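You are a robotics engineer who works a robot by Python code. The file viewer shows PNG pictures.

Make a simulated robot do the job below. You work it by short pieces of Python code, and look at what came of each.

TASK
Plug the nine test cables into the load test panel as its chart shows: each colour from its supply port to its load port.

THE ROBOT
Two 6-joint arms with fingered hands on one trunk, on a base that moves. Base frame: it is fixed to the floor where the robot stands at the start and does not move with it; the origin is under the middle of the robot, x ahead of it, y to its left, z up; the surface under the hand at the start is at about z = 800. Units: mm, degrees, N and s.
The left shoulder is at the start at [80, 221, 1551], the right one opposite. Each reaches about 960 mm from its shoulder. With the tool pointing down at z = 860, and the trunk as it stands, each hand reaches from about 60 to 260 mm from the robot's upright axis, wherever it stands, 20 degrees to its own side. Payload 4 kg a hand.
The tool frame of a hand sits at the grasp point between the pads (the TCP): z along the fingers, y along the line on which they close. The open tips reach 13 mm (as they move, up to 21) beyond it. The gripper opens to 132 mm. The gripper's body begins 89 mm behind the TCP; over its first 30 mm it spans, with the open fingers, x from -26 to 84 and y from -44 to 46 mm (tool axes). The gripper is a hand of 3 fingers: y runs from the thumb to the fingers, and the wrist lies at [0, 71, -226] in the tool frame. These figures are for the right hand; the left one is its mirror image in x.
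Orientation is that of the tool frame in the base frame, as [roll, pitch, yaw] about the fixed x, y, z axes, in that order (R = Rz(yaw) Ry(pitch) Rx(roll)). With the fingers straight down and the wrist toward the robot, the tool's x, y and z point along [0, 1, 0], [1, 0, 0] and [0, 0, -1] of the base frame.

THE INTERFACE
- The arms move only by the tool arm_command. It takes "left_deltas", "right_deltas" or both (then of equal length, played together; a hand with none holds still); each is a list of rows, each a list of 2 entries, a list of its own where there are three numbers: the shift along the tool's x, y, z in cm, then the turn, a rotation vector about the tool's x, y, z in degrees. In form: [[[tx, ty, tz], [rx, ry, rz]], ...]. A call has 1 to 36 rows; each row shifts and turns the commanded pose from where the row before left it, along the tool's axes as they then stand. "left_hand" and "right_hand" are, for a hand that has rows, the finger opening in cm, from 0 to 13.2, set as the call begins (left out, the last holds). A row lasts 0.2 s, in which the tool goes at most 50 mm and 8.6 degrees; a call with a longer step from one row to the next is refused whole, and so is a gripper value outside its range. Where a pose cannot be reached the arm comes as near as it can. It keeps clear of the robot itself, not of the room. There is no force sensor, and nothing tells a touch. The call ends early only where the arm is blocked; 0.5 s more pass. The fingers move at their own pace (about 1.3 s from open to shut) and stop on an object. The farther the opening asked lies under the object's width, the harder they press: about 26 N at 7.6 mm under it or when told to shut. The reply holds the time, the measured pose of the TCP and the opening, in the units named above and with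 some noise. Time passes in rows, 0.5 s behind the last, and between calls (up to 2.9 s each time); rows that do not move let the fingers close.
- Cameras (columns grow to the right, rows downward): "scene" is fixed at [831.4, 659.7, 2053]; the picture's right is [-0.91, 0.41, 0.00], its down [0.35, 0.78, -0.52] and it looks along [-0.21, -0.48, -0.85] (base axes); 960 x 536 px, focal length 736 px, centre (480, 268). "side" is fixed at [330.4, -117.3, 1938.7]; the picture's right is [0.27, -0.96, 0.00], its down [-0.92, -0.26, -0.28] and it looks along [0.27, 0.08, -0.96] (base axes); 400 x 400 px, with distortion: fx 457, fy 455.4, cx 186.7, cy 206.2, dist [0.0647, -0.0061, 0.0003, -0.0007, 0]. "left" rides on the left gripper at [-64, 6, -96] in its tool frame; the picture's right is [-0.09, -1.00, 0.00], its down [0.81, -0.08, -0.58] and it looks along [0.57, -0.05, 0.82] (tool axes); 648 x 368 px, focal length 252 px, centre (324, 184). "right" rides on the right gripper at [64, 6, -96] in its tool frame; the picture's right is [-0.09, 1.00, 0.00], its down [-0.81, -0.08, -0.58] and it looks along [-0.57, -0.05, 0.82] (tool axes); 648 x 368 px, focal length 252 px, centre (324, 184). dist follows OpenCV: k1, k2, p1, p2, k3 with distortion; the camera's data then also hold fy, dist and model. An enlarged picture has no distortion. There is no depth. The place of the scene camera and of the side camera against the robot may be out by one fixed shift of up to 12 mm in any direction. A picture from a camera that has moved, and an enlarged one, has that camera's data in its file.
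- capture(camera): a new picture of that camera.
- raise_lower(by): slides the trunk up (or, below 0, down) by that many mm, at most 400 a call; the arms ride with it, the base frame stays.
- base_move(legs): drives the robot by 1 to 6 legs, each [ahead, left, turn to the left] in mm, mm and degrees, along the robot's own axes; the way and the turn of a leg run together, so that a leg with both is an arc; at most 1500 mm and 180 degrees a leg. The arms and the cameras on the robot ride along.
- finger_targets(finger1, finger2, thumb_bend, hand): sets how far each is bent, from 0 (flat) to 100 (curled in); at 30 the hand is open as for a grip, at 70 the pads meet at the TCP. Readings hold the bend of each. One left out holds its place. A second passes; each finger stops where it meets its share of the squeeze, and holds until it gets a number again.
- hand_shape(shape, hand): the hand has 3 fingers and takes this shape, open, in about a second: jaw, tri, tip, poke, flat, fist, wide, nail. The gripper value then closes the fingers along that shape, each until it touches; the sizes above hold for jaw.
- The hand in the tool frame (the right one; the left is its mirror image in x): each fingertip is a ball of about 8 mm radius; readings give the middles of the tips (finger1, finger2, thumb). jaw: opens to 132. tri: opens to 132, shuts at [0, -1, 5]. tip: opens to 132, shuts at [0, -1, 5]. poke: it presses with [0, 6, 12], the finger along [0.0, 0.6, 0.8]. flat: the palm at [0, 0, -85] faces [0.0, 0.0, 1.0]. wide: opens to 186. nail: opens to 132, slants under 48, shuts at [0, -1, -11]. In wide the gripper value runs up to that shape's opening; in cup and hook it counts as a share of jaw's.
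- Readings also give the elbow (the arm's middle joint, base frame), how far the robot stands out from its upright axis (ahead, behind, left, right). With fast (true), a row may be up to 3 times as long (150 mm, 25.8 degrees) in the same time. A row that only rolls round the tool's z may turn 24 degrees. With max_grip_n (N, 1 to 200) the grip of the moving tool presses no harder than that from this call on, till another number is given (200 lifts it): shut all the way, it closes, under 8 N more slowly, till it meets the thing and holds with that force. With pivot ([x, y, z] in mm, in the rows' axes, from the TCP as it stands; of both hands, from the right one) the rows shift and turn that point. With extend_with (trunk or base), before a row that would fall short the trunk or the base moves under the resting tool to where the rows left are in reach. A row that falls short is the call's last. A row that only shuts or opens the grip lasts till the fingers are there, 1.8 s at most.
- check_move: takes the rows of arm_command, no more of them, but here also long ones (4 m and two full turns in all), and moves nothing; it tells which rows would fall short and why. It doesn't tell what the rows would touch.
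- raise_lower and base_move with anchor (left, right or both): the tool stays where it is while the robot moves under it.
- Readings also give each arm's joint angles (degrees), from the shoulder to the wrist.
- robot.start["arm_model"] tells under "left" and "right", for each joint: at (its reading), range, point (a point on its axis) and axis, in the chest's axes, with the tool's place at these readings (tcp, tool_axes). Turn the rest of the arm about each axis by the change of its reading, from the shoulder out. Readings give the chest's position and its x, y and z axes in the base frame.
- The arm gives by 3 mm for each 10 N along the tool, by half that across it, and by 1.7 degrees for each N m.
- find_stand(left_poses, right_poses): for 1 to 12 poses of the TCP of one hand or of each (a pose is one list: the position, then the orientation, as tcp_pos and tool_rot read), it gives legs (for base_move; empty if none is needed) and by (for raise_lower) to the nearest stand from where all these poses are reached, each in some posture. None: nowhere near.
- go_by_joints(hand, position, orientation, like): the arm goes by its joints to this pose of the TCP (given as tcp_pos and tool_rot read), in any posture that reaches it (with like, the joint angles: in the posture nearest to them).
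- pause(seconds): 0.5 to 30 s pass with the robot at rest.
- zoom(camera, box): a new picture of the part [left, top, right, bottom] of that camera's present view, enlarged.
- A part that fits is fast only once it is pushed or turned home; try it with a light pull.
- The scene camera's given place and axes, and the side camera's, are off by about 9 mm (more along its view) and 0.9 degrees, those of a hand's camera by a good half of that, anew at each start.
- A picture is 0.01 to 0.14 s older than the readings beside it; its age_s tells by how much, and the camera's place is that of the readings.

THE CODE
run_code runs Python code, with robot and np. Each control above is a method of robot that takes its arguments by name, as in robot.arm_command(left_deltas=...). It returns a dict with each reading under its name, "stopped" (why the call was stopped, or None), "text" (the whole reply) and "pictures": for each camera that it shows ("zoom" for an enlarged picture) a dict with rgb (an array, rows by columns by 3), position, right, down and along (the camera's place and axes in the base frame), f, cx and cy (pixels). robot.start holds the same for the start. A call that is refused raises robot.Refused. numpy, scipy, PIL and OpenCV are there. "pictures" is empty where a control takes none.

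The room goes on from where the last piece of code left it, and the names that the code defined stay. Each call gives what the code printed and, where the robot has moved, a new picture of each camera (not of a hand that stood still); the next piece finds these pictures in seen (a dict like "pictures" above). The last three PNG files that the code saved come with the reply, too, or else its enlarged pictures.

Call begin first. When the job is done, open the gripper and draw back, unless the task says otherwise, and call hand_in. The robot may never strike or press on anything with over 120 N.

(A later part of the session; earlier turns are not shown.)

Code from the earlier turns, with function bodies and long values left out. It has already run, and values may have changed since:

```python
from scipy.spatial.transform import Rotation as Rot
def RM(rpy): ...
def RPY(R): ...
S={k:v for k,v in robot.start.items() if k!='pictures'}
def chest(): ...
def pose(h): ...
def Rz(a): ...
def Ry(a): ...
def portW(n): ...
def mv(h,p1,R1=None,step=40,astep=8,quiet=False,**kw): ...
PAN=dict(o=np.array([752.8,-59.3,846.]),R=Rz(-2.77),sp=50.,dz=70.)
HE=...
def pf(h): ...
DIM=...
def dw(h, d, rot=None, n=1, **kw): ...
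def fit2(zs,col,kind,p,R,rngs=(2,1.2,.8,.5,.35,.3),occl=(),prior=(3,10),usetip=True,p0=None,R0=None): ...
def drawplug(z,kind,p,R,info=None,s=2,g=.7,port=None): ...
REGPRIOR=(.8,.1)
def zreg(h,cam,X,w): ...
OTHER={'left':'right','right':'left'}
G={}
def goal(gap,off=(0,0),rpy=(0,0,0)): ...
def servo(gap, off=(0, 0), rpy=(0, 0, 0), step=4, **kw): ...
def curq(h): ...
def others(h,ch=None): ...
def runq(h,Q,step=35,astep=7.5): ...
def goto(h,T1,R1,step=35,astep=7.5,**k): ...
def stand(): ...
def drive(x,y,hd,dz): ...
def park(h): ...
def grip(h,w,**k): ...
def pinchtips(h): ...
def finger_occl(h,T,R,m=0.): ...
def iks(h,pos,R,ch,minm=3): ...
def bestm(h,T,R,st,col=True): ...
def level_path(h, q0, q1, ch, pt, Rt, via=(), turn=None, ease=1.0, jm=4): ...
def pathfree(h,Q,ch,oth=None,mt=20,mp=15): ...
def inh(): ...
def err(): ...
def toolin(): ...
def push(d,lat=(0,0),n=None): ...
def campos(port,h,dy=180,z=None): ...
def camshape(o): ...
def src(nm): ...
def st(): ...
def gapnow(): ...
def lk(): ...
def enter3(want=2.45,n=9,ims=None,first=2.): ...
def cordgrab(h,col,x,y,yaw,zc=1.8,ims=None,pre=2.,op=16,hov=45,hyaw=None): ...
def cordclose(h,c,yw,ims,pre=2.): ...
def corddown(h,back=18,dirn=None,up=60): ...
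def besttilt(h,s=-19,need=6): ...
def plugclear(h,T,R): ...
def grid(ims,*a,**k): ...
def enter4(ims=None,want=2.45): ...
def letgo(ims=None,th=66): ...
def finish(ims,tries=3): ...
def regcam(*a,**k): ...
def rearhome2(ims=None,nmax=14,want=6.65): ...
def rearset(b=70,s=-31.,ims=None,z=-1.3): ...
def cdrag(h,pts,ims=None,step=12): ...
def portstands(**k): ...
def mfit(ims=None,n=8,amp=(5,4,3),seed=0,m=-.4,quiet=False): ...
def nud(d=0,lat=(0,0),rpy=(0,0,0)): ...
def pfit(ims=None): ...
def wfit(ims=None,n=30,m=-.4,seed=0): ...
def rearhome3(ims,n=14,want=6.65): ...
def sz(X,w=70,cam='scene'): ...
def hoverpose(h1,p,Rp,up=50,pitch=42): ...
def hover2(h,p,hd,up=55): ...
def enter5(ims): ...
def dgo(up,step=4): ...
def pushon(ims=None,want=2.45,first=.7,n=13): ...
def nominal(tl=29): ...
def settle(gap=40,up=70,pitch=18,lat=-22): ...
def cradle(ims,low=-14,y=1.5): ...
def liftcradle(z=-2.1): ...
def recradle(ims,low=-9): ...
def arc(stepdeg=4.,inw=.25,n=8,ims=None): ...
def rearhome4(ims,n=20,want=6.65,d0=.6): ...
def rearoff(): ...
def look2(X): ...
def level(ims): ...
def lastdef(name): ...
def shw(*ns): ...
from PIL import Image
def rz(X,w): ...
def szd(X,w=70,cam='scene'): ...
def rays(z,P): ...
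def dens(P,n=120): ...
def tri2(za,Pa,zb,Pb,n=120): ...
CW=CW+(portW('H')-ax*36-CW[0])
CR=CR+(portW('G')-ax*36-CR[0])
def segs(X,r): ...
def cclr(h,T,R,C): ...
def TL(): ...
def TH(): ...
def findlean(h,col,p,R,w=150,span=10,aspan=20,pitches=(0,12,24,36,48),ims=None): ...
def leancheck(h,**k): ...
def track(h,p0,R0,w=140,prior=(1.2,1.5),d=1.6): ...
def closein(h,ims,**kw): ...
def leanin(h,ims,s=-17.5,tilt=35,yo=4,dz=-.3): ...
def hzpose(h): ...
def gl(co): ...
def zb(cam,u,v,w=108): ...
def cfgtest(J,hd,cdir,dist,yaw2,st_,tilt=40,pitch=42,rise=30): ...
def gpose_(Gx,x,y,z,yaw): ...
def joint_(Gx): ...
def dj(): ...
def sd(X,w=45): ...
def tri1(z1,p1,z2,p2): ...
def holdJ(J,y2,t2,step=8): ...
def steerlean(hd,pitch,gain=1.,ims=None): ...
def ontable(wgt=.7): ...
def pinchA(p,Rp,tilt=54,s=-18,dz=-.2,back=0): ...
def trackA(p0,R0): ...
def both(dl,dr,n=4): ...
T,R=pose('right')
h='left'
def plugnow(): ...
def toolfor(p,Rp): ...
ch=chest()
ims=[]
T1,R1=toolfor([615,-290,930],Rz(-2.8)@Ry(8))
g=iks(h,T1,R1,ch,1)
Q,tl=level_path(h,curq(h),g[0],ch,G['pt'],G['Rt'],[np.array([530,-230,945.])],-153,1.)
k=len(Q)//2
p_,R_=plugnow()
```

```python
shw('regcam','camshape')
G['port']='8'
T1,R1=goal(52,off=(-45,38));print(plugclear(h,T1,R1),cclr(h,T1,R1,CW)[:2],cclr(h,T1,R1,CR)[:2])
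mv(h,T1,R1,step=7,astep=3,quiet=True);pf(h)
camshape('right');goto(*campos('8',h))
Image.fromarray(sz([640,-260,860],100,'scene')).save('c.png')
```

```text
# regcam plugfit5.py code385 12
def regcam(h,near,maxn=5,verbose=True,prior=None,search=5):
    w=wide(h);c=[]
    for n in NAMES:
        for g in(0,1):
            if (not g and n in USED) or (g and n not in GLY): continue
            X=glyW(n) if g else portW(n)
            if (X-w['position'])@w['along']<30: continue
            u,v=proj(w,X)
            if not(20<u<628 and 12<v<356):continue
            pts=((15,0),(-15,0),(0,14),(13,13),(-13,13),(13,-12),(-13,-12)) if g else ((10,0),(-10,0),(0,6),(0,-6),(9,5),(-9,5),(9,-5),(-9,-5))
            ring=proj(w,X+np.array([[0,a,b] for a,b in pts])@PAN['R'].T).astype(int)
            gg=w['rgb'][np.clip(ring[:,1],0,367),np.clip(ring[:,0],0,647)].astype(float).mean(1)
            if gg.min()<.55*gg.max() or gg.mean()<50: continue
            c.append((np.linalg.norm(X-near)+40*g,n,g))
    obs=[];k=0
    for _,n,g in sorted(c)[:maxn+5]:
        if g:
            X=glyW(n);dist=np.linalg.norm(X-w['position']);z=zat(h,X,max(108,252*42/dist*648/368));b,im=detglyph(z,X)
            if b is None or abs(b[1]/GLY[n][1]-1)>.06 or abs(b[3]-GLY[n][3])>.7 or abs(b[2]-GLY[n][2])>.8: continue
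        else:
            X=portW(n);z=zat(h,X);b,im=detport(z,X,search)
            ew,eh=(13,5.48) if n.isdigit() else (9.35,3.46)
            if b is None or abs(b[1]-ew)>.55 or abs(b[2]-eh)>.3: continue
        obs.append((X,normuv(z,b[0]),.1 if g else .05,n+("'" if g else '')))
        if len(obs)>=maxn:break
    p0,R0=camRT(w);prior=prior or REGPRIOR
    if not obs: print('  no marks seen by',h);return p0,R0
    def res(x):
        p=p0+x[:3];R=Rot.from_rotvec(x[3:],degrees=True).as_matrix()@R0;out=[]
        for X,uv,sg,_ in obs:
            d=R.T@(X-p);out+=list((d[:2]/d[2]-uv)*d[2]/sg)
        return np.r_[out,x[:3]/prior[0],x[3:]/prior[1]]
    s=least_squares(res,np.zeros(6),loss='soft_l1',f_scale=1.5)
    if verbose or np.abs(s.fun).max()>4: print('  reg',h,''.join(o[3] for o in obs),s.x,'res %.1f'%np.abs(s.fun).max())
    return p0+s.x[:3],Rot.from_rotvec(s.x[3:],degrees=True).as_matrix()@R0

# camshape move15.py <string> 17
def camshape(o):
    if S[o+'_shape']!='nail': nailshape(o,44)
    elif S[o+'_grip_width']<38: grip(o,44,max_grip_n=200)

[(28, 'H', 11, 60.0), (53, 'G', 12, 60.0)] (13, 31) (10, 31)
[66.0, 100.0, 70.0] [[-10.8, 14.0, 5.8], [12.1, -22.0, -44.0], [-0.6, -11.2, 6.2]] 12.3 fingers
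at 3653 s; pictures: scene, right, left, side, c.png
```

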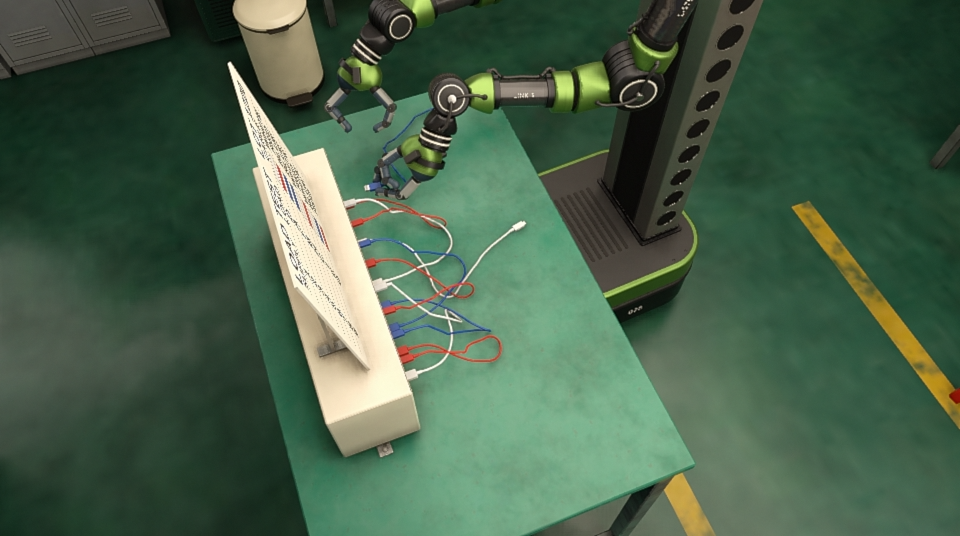

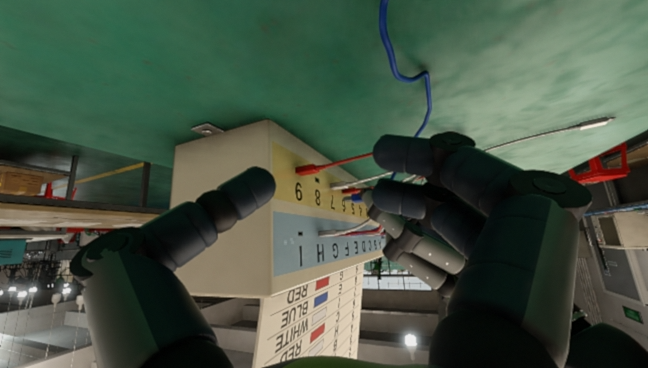

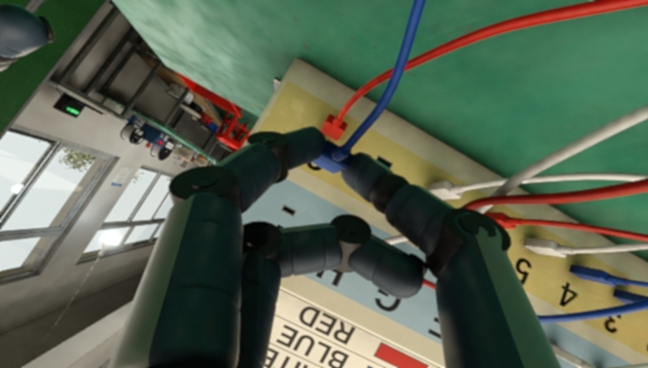

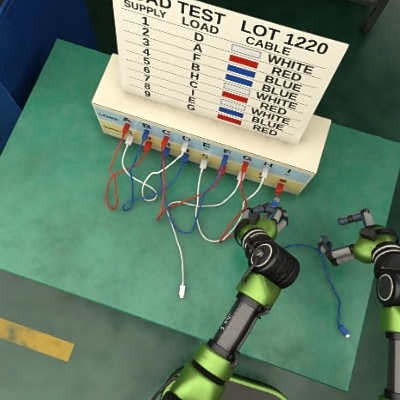

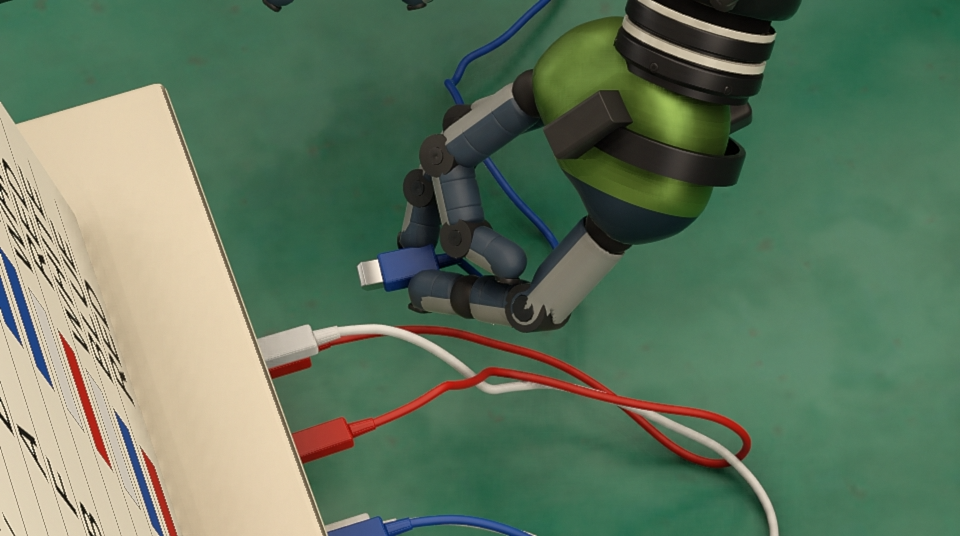

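```python
def mfit(ims=None,n=8,amp=(5,4,3),seed=0,m=-.4,quiet=False,jit=.6,rngs=(1.8,1.2,.8,.5,.35,.3),vb=False):
    h=G['h'];kd=G['kind'];near=portW(G['port']);cam=regcam(h,near,verbose=vb);RT=cam[1]@HE[h][1].T;T=cam[0]-RT@HE[h][0]
    p=T+RT@G['pt'];R=RT@G['Rt'];o=OTHER[h];zs=[zreg(h,cam,p+R@[-9,0,0],116),zreg(o,regcam(o,near,verbose=vb),p+R@[-8,0,0],72)]
    oc=finger_occl(h,T,RT,m=m);rs=np.random.default_rng(seed);res=[];c=p+R@[-6,0,0]
    for k in range(n):
        R1=R@RM(rs.uniform(-1,1,3)*amp*(k>0));p1=c+R1@[6,0,0]+R@(rs.uniform(-1,1,3)*jit)*(k>0)
        res.append(fit2(zs,G['col'],kd,p1,R1,rngs=rngs,occl=oc,prior=(1.5,6),usetip=(PAN['R'].T@(p1-near))[0]+DIM[kd]['tl']<1.5))
    res.sort(key=lambda r:-r[2]['inl']);top=[r for r in res if r[2]['inl']>=res[0][2]['inl']-3]
    p=np.mean([r[0] for r in top],0);R=Rot.from_matrix(np.array([r[1] for r in top])).mean().as_matrix();inf=res[0][2]
    G.update(p=p,R=R,T=T,RT=RT,inf=inf,zs=zs);inh();print(' inl',inf['inl'],'/',inf['n'],'k',len(top),end='');st()
    if ims is not None: ims+=[drawplug(z,kd,p,R,inf,s=1,port=G['port']) for z in zs]
    return err()
print(type(st));ims=[]
mfit(None,n=16,amp=(5,6,7),jit=np.array([3.5,1,1]),rngs=(2.5,1.8,1.2,.8,.5,.35,.3),vb=True)
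mfit(ims,n=8);grid(ims,'c.png',2)
```

```text
<class 'function'>
 inl 103 / 126 k 9 tip [-51.83 -46.94  38.36] rpy [-1.5 -0.9 -6.3] tilt 49.9 pinch [-17.6  -1.2   0.3] 12.3 clear (np.float64(68.0), 10)
 inl 107 / 129 k 5 tip [-52.08 -47.72  38.48] rpy [-1.4 -1.  -6.3] tilt 49.8 pinch [-17.4  -0.4   0.2] 12.3 clear (np.float64(68.0), 10)
at 3653 s; pictures: c.png
```

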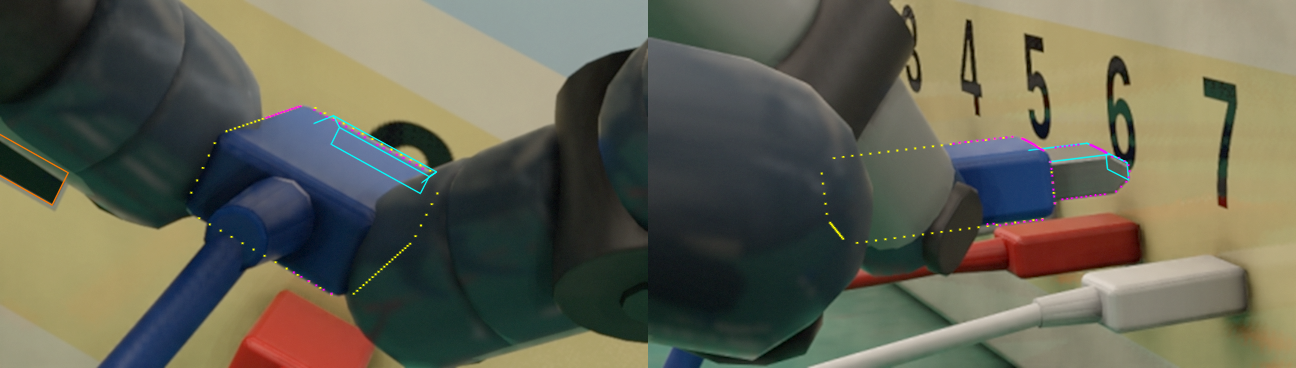

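```python
for g_,o_ in[(48,(-20,30)),(45,(0,24)),(36,(0,0)),(15,(0,0)),(0,(0,0)),(-9.2,(0,0))]:
    T1,R1=goal(g_,off=o_);print(g_,o_,plugclear(h,T1,R1),cclr(h,T1,R1,CW)[:2],cclr(h,T1,R1,CR)[:2],round(bestm(h,T1,R1,tuple(stand()))))
ims=[]
servo(50,off=(-22,22),step=4);servo(46,off=(0,14),step=3);ims.append(sz([670,-200,870],75,'scene'))
servo(34,off=(0,0),step=3);ims.append(sz([670,-200,870],75,'scene'));pf(h)
grid(ims,'c.png',2)
ims=[];mfit(ims,vb=True);grid(ims,'d.png',2)
```

```text
48 (-20, 30) [(24, 'H', 6, 60.0), (44, 'G', 11, 60.0)] (-4, 30) (-6, 30) 41
45 (0, 24) [(23, 'H', 5, 60.0), (36, 'G', 7, 60.0)] (2, 11) (6, 11) 43
36 (0, 0) [(14, 'H', 5, 60.0), (36, 'G', 7, 60.0)] (-7, 35) (-7, 34) 47
15 (0, 0) [(0, 'H', 5, 60.0), (24, 'G', 7, 60.0)] (2, 36) (8, 7) 46
0 (0, 0) [(2, 'H', 8, 60.0), (21, 'G', 7, 60.0)] (3, 5) (4, 14) 43
-9.2 (0, 0) [(0, 'H', 8, 56.0), (18, 'G', 14, 60.0)] (2, 8) (-2, 14) 40
[65.0, 100.0, 70.0] [[-12.4, 14.6, 6.4], [12.1, -22.0, -44.0], [-0.6, -10.1, 4.8]] 12.9 fingers
 inl 89 / 122 k 8 tip [-33.89  -1.52  -0.76] rpy [0.1 0.1 0.4] tilt 49.5 pinch [-18.5  -0.3  -0.2] 12.9 clear (np.float64(53.8), 0)
at 3660 s; pictures: scene, left, side, c.png, d.png
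```

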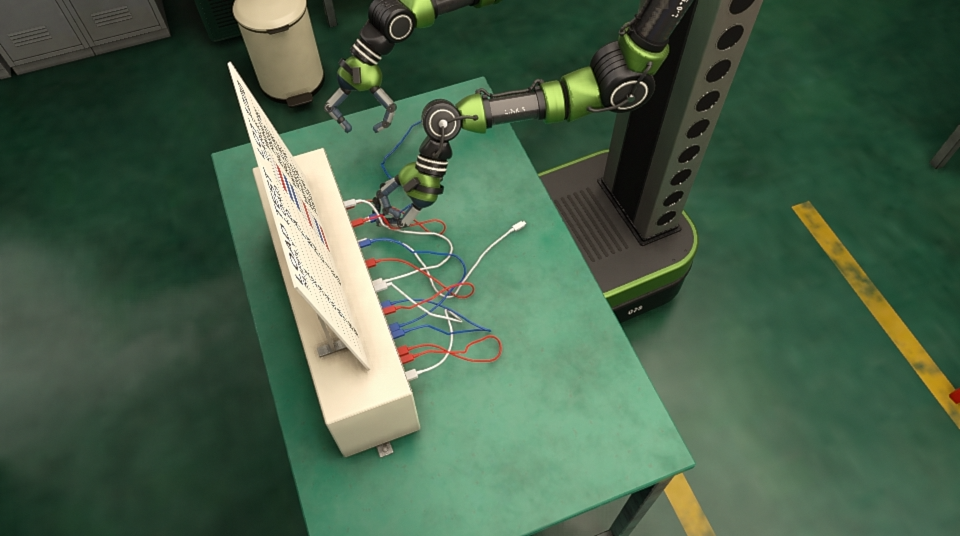

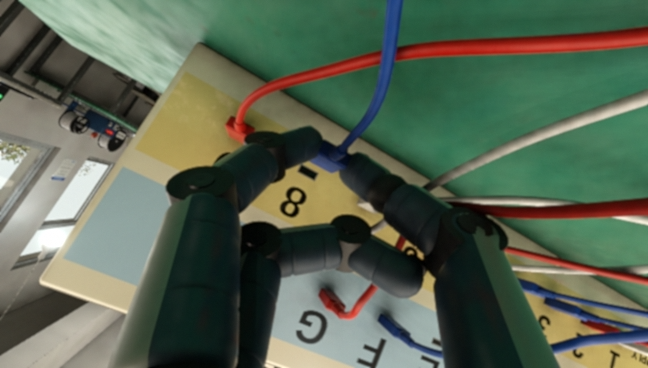

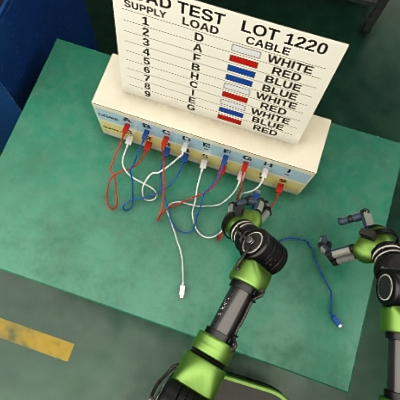

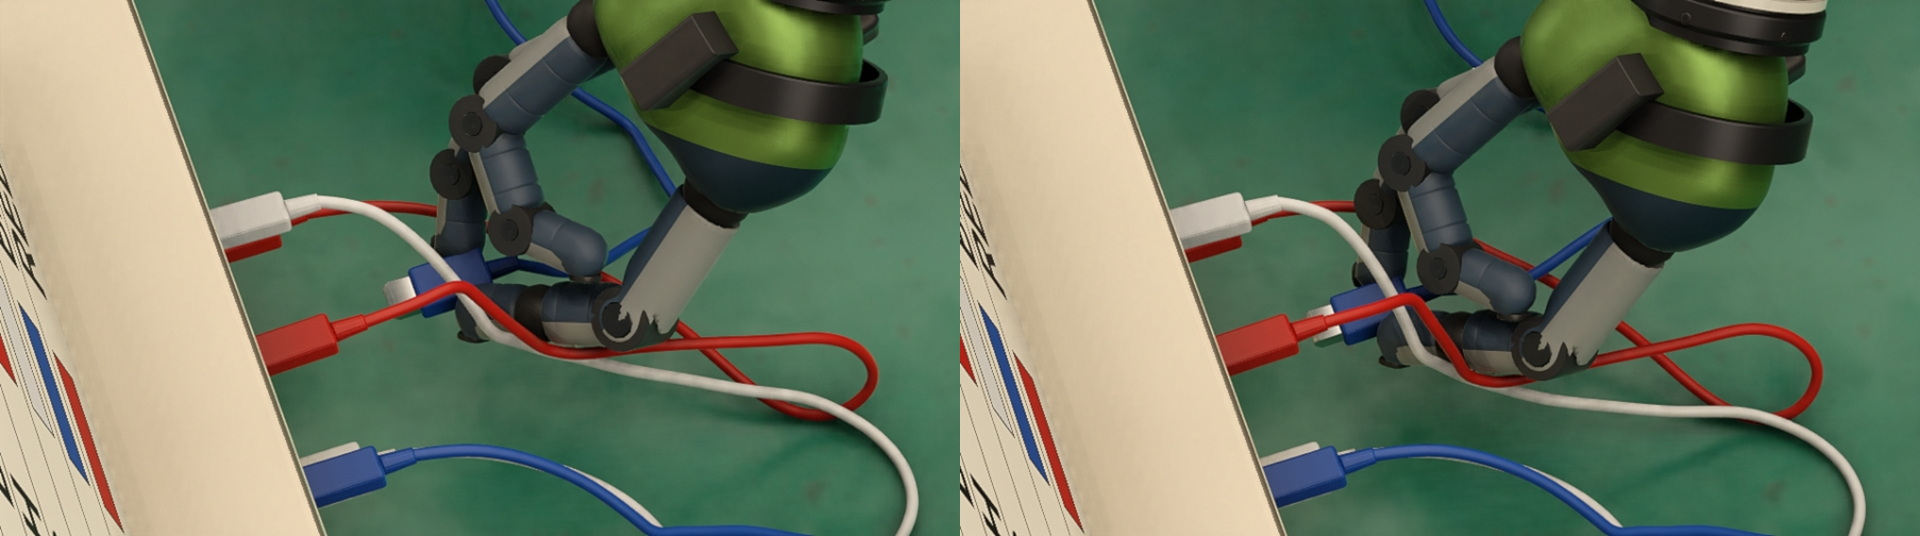

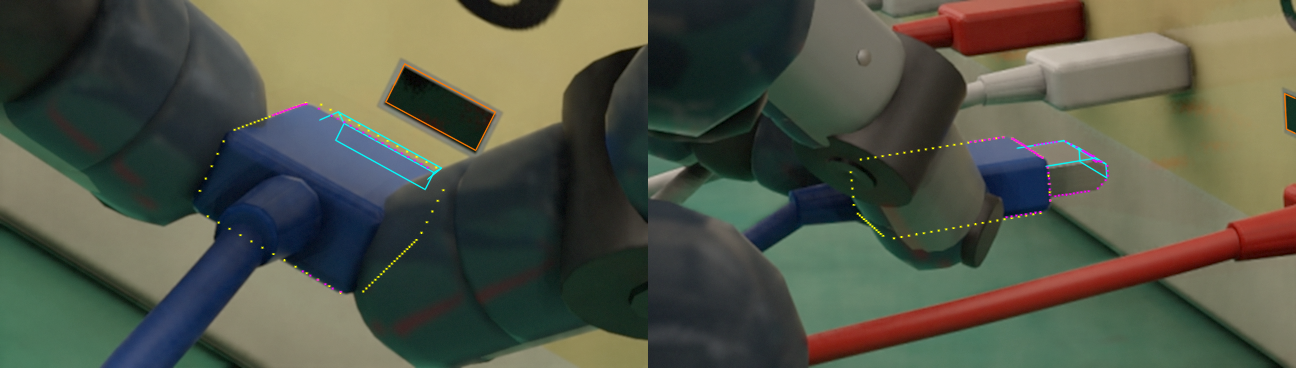

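```python
servo(14,step=3);mfit(vb=True)
ims=[];servo(4,step=2);mfit(ims,vb=True);pf(h)
grid(ims,'d.png',2);Image.fromarray(sz([690,-200,880],55,'scene')).save('c.png')
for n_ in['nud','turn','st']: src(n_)
```

```text
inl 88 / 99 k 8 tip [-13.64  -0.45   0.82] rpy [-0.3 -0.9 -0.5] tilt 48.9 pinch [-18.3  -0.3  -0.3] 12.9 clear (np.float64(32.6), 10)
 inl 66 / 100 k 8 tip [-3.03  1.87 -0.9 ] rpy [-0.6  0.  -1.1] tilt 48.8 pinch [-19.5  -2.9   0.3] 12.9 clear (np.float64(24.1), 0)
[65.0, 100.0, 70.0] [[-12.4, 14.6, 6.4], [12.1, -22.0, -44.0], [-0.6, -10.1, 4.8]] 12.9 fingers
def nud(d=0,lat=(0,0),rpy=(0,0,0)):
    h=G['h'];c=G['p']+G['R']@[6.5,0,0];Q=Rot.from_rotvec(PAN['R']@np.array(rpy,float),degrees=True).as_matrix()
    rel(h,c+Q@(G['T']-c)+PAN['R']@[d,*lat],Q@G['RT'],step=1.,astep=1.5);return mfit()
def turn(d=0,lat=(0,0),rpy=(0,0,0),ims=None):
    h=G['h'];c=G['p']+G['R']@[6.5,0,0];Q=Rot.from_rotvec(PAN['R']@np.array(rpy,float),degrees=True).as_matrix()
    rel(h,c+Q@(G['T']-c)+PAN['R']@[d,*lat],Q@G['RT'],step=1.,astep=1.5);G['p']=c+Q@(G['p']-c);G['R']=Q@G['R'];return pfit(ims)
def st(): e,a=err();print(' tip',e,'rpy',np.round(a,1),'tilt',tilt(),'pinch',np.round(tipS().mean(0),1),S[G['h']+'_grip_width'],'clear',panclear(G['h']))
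at 3663 s; pictures: scene, left, side, d.png, c.png
```

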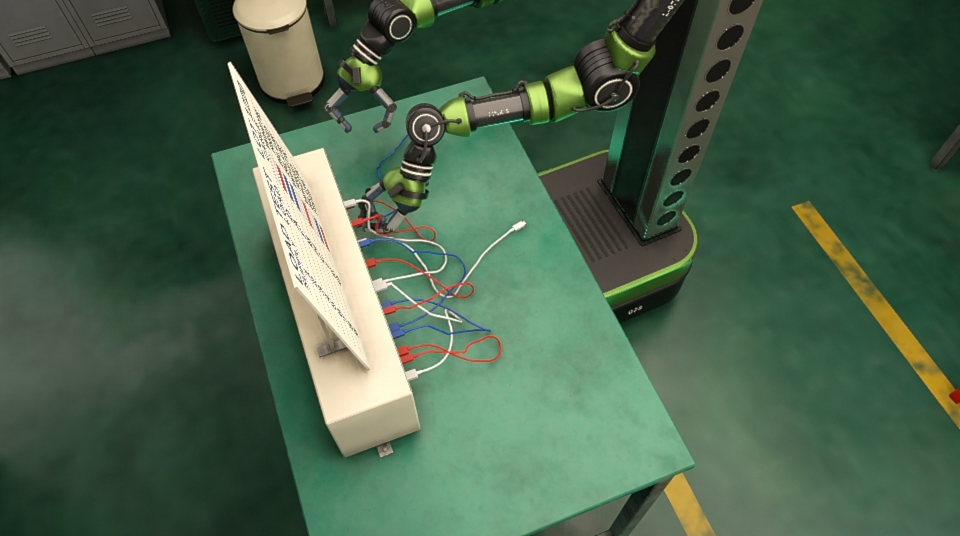

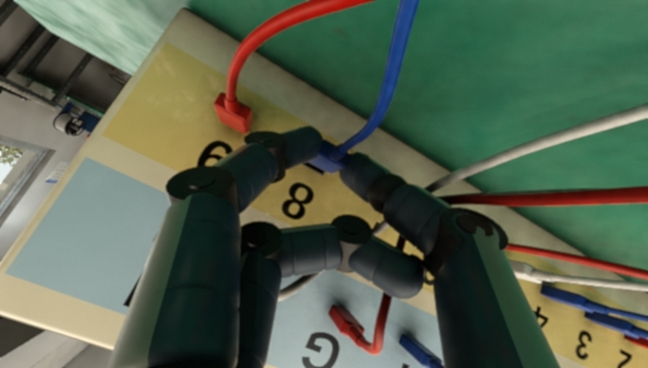

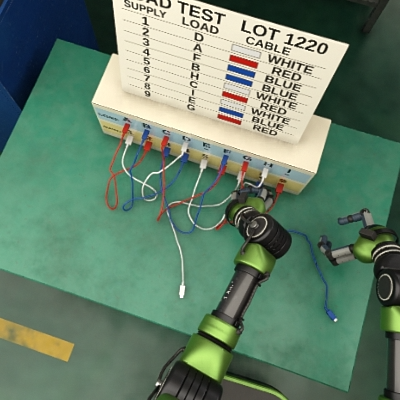

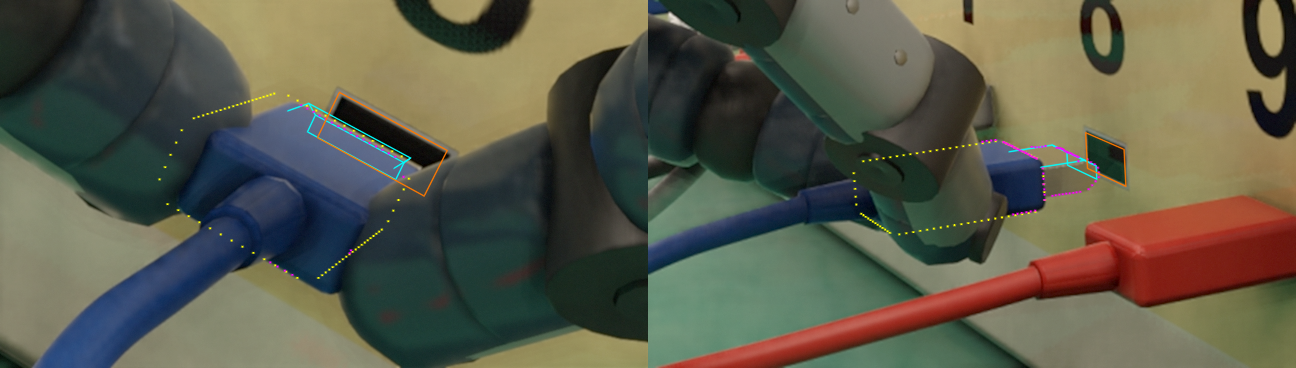

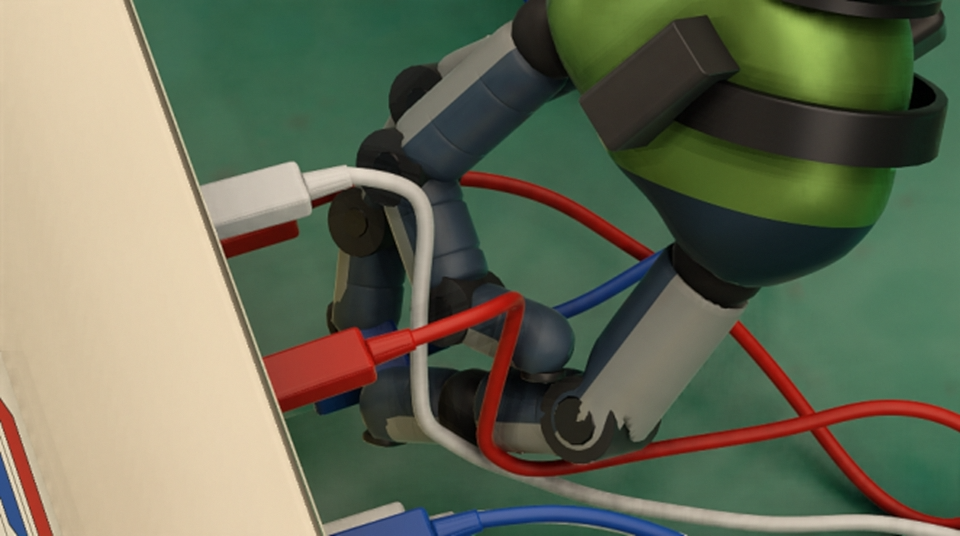

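```python
def setpinch(m):
    a,b=pinchtips(G['h']);G['pt']=(a+b)/2-G['Rt']@np.array(m,float)
setpinch([-18.3,-.3,-.3])
print(REGPRIOR)
for k in range(2):
    regcam('left',portW('8'),verbose=True);regcam('right',portW('8'),verbose=True)
ims=[];mfit(ims,n=6,amp=(2,2,2),jit=.3,rngs=(1.2,.8,.5,.35,.3));grid(ims,'d.png',2)
```

```text
(0.8, 0.1)
 inl 74 / 96 k 2 tip [-2.45  3.29 -1.29] rpy [-0.1  0.  -0.7] tilt 48.8 pinch [-20.   -4.2   0.7] 12.9 clear (np.float64(24.1), 0)
at 3663 s; pictures: d.png
```

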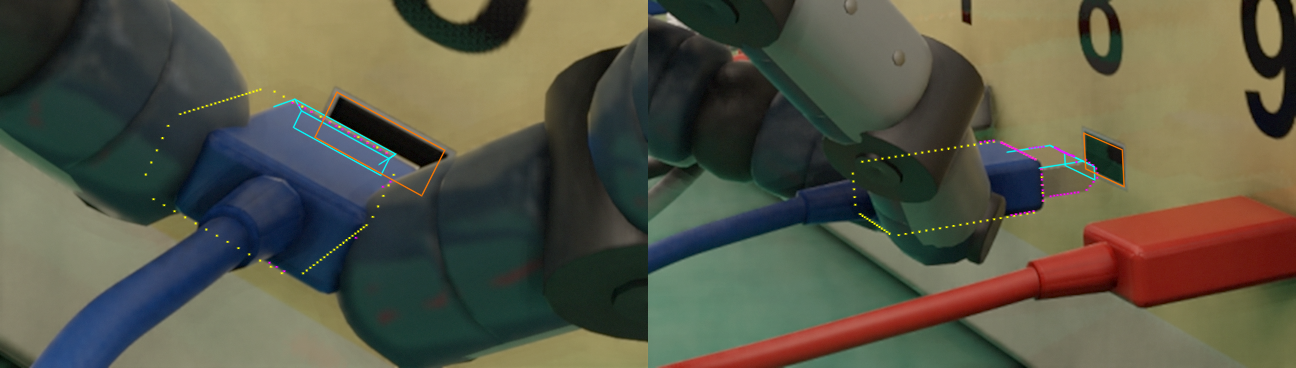

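```python
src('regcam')
def sfit(ims=None,prior=(1.5,2.),quiet=False):
    h=G['h'];kd=G['kind'];near=portW(G['port']);cam=regcam(h,near,verbose=False);RT=cam[1]@HE[h][1].T;T=cam[0]-RT@HE[h][0]
    p=T+RT@G['pt'];R=RT@G['Rt'];o=OTHER[h];zs=[zreg(h,cam,p+R@[-9,0,0],116),zreg(o,regcam(o,near,verbose=False),p+R@[-8,0,0],72)]
    oc=finger_occl(h,T,RT,m=-.4);ut=(PAN['R'].T@(p-near))[0]+DIM[kd]['tl']<1.5;best=None
    for a,b in((0,0),(1,0),(-1,0),(0,1),(0,-1),(-2.2,0)):
        r=fit2(zs[1:],G['col'],kd,p+R@[a,0,b],R,rngs=(1.5,1.1,.8,.5,.35,.3),occl=oc,prior=prior,usetip=ut)
        if best is None or r[2]['inl']>best[2]['inl']+1: best=r
    p2,R2,inf=best;d=p2-zs[1]['position'];ey=PAN['R'][:,1];p2=p2+d*((p-p2)@ey)/(d@ey)
    G.update(p=p2,R=R2,T=T,RT=RT,inf=inf,zs=zs,pl=p,Rl=R);e,a=err();el=PAN['R'].T@(p+R@[DIM[kd]['tl'],0,0]-near)
    if not quiet: print(' R inl',inf['inl'],'/',inf['n'],'tip',np.round(e,2),'rpy',np.round(a,1),'| L tip',np.round(el,2),np.round(RPY(PAN['R'].T@R),1),S[h+'_grip_width'])
    if ims is not None: ims+=[drawplug(zs[0],kd,p,R,None,s=1,port=G['port']),drawplug(zs[1],kd,p2,R2,inf,s=1,port=G['port'])]
    return e,a
setpinch([-18.3,-.3,-.3]);ims=[];sfit(ims);sfit();grid(ims,'d.png',2)
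```

```text
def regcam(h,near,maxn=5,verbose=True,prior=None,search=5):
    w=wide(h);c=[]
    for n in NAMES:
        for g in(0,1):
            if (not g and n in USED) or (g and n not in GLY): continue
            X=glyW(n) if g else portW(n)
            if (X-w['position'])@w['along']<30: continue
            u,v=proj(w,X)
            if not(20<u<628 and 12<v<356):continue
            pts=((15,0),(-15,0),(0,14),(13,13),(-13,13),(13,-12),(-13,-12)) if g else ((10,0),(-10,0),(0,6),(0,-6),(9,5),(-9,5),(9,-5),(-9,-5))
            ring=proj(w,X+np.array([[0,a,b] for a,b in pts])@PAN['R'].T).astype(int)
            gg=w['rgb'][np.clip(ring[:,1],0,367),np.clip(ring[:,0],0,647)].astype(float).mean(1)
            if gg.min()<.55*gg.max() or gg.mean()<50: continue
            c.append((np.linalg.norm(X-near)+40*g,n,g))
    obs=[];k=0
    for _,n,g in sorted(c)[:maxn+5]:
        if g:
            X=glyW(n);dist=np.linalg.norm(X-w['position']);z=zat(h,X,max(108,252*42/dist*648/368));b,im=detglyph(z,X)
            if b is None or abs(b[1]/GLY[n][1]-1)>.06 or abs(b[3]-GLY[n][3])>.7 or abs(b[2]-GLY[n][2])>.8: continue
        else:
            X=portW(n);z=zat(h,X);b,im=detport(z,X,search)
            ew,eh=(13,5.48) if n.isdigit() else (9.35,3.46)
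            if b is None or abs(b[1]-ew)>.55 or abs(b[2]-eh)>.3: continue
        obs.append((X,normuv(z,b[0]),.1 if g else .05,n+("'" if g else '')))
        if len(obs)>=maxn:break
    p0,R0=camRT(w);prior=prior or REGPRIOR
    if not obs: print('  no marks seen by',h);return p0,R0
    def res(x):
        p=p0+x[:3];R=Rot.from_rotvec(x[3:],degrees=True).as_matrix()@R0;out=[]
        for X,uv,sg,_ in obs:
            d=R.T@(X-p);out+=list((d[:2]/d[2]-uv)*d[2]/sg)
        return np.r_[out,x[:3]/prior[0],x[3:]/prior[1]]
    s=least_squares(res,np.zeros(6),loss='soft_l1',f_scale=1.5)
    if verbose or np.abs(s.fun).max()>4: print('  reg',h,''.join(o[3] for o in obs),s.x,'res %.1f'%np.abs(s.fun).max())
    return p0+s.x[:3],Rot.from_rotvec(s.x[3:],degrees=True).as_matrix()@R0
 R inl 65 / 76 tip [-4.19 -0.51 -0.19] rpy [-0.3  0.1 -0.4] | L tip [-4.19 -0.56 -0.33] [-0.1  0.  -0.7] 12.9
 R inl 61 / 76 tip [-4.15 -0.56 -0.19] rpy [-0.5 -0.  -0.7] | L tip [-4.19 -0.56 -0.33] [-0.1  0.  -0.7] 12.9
at 3663 s; pictures: d.png
```

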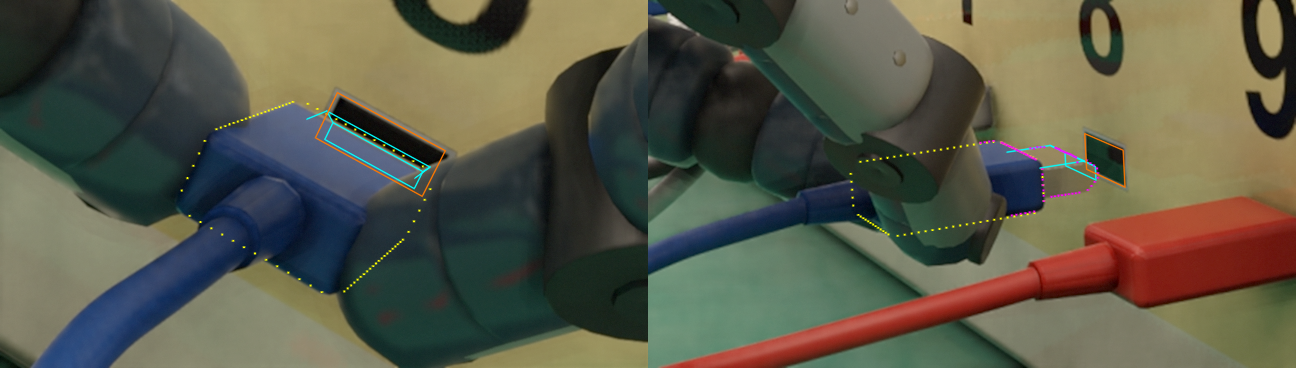

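```python
push(2.7,(.45,.2),n=3);e,a=sfit()
if np.abs(e[1:]).max()>.35: push(0,(-e[1]*.9,-e[2]*.9),n=2);e,a=sfit()
G['t0']=toolin();G['cum']=0;G['lat']=np.zeros(2);G['over']=0
def stepA(d,lat=(0,0),ims=None):
    push(d,lat,n=2);G['cum']+=d;G['lat']=G['lat']+lat;e,a=sfit(ims,quiet=True);G['over']=G['cum']-(toolin()-G['t0'])[0]
    el=PAN['R'].T@(G['pl']+G['Rl']@[9,0,0]-portW(G['port']));slip=el[0]-e[0]
    print(' cum %.1f over %.1f'%(G['cum'],G['over']),'tip',np.round(e,2),'rpy',np.round(a,1),'L',np.round(el,1),'slip %.1f'%slip,'inl',G['inf']['inl'],S['left_grip_width']);return e,a,slip
ims=[]
for k in range(4):
    e,a,slip=stepA(1.6,ims=ims if k==3 else None)
    if G['over']>3 or slip>1.5 or np.abs(a).max()>4: break
if not ims: sfit(ims)
grid(ims,'d.png',2)
```

```text
R inl 57 / 73 tip [-1.07  0.77 -0.17] rpy [-0.5 -0.1 -0.9] | L tip [-0.58  0.81 -0.16] [-0.1 -0.  -0.6] 12.9
 R inl 57 / 74 tip [-0.85  0.64 -0.14] rpy [-0.9 -0.3 -1.7] | L tip [-0.47  0.81 -0.14] [-0.1 -0.  -0.6] 12.9
 cum 1.6 over 0.4 tip [0.41 0.57 0.52] rpy [-0.1 -1.7 -0.9] L [0.7 0.6 0.2] slip 0.3 inl 58 12.9
 cum 3.2 over 1.1 tip [1.03 0.85 0.26] rpy [-0.1 -0.2 -0.2] L [1.6 0.8 0.3] slip 0.6 inl 26 12.6
 cum 4.8 over 2.1 tip [ 1.48 -0.27  0.42] rpy [-0.  -0.1 -0.7] L [ 2.2 -0.3  0. ] slip 0.7 inl 23 12.6
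 cum 6.4 over 2.4 tip [ 2.29 -0.05  0.24] rpy [ 0.  -0.4 -0.8] L [ 3.5 -0.  -0.3] slip 1.3 inl 24 12.5
at 3667 s; pictures: scene, left, side, d.png
```

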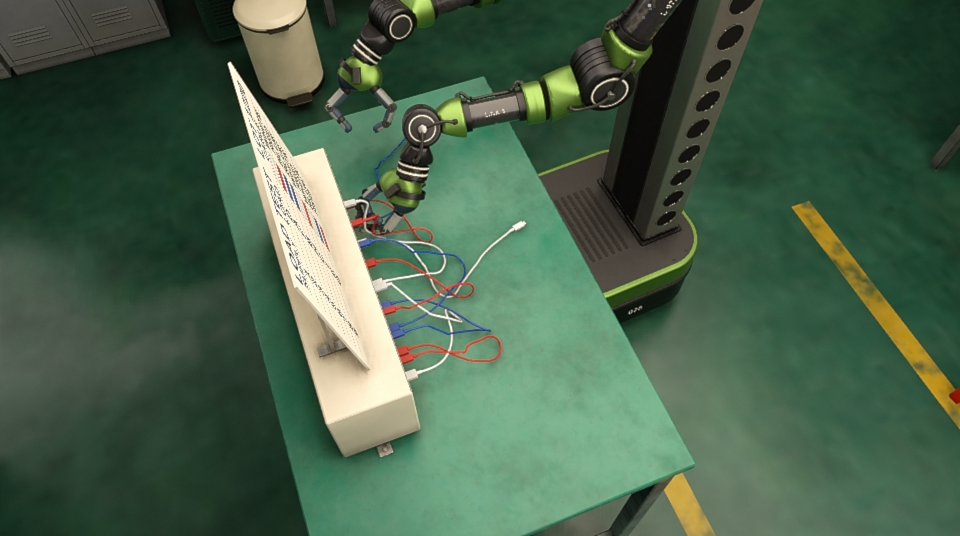

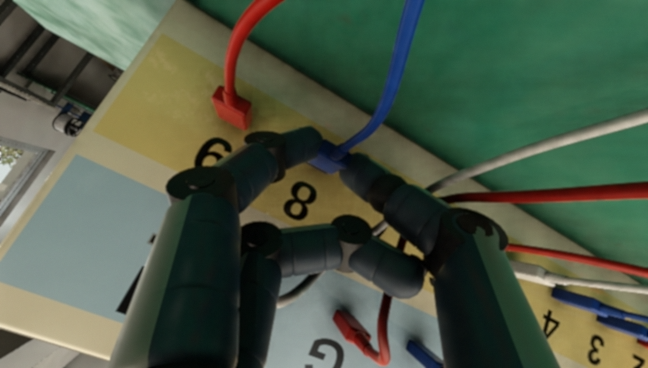

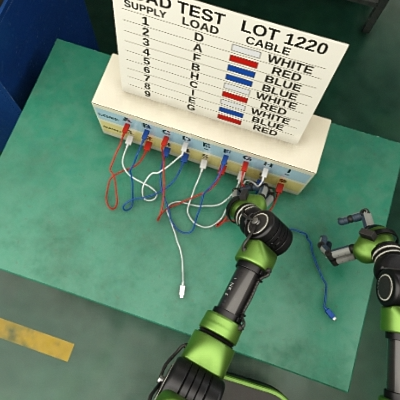

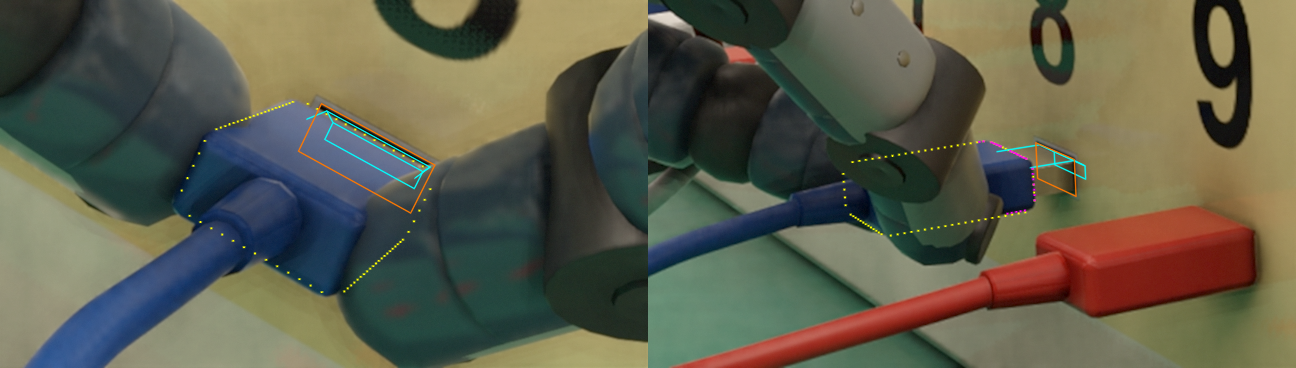

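```python
ims=[]
for k in range(4):
    e,a,slip=stepA(1.6)
    if G['over']>6 or slip>3.2 or np.abs(a).max()>5 or G['inf']['inl']<14 or S['left_grip_width']<11: break
sfit(ims);pf(h);grid(ims,'d.png',2);Image.fromarray(sz([700,-200,890],45,'scene')).save('c.png')
```

```text
cum 8.0 over 3.8 tip [ 2.44 -0.05  0.05] rpy [-0.2 -0.5 -1. ] L [ 3.7  0.  -0.7] slip 1.3 inl 25 12.5
 cum 9.6 over 5.3 tip [ 2.53 -0.53  0.43] rpy [-1.2 -0.3 -0.8] L [ 3.8 -0.5 -0.5] slip 1.3 inl 18 12.4
 cum 11.2 over 3.6 tip [ 3.08 -1.82  0.86] rpy [-0.3 -0.4 -1.8] L [ 7.  -1.7  0.1] slip 4.0 inl 13 13.1
 R inl 13 / 20 tip [ 2.74 -1.36  1.01] rpy [-0.4 -0.3 -1.7] | L tip [ 6.71 -1.23 -0.43] [-0.1  0.2 -0.8] 13.1
[69.0, 100.0, 67.0] [[-11.7, 9.6, 4.5], [12.1, -22.0, -44.0], [0.1, -14.8, 5.0]] 13.1 fingers
at 3670 s; pictures: scene, left, side, d.png, c.png
```

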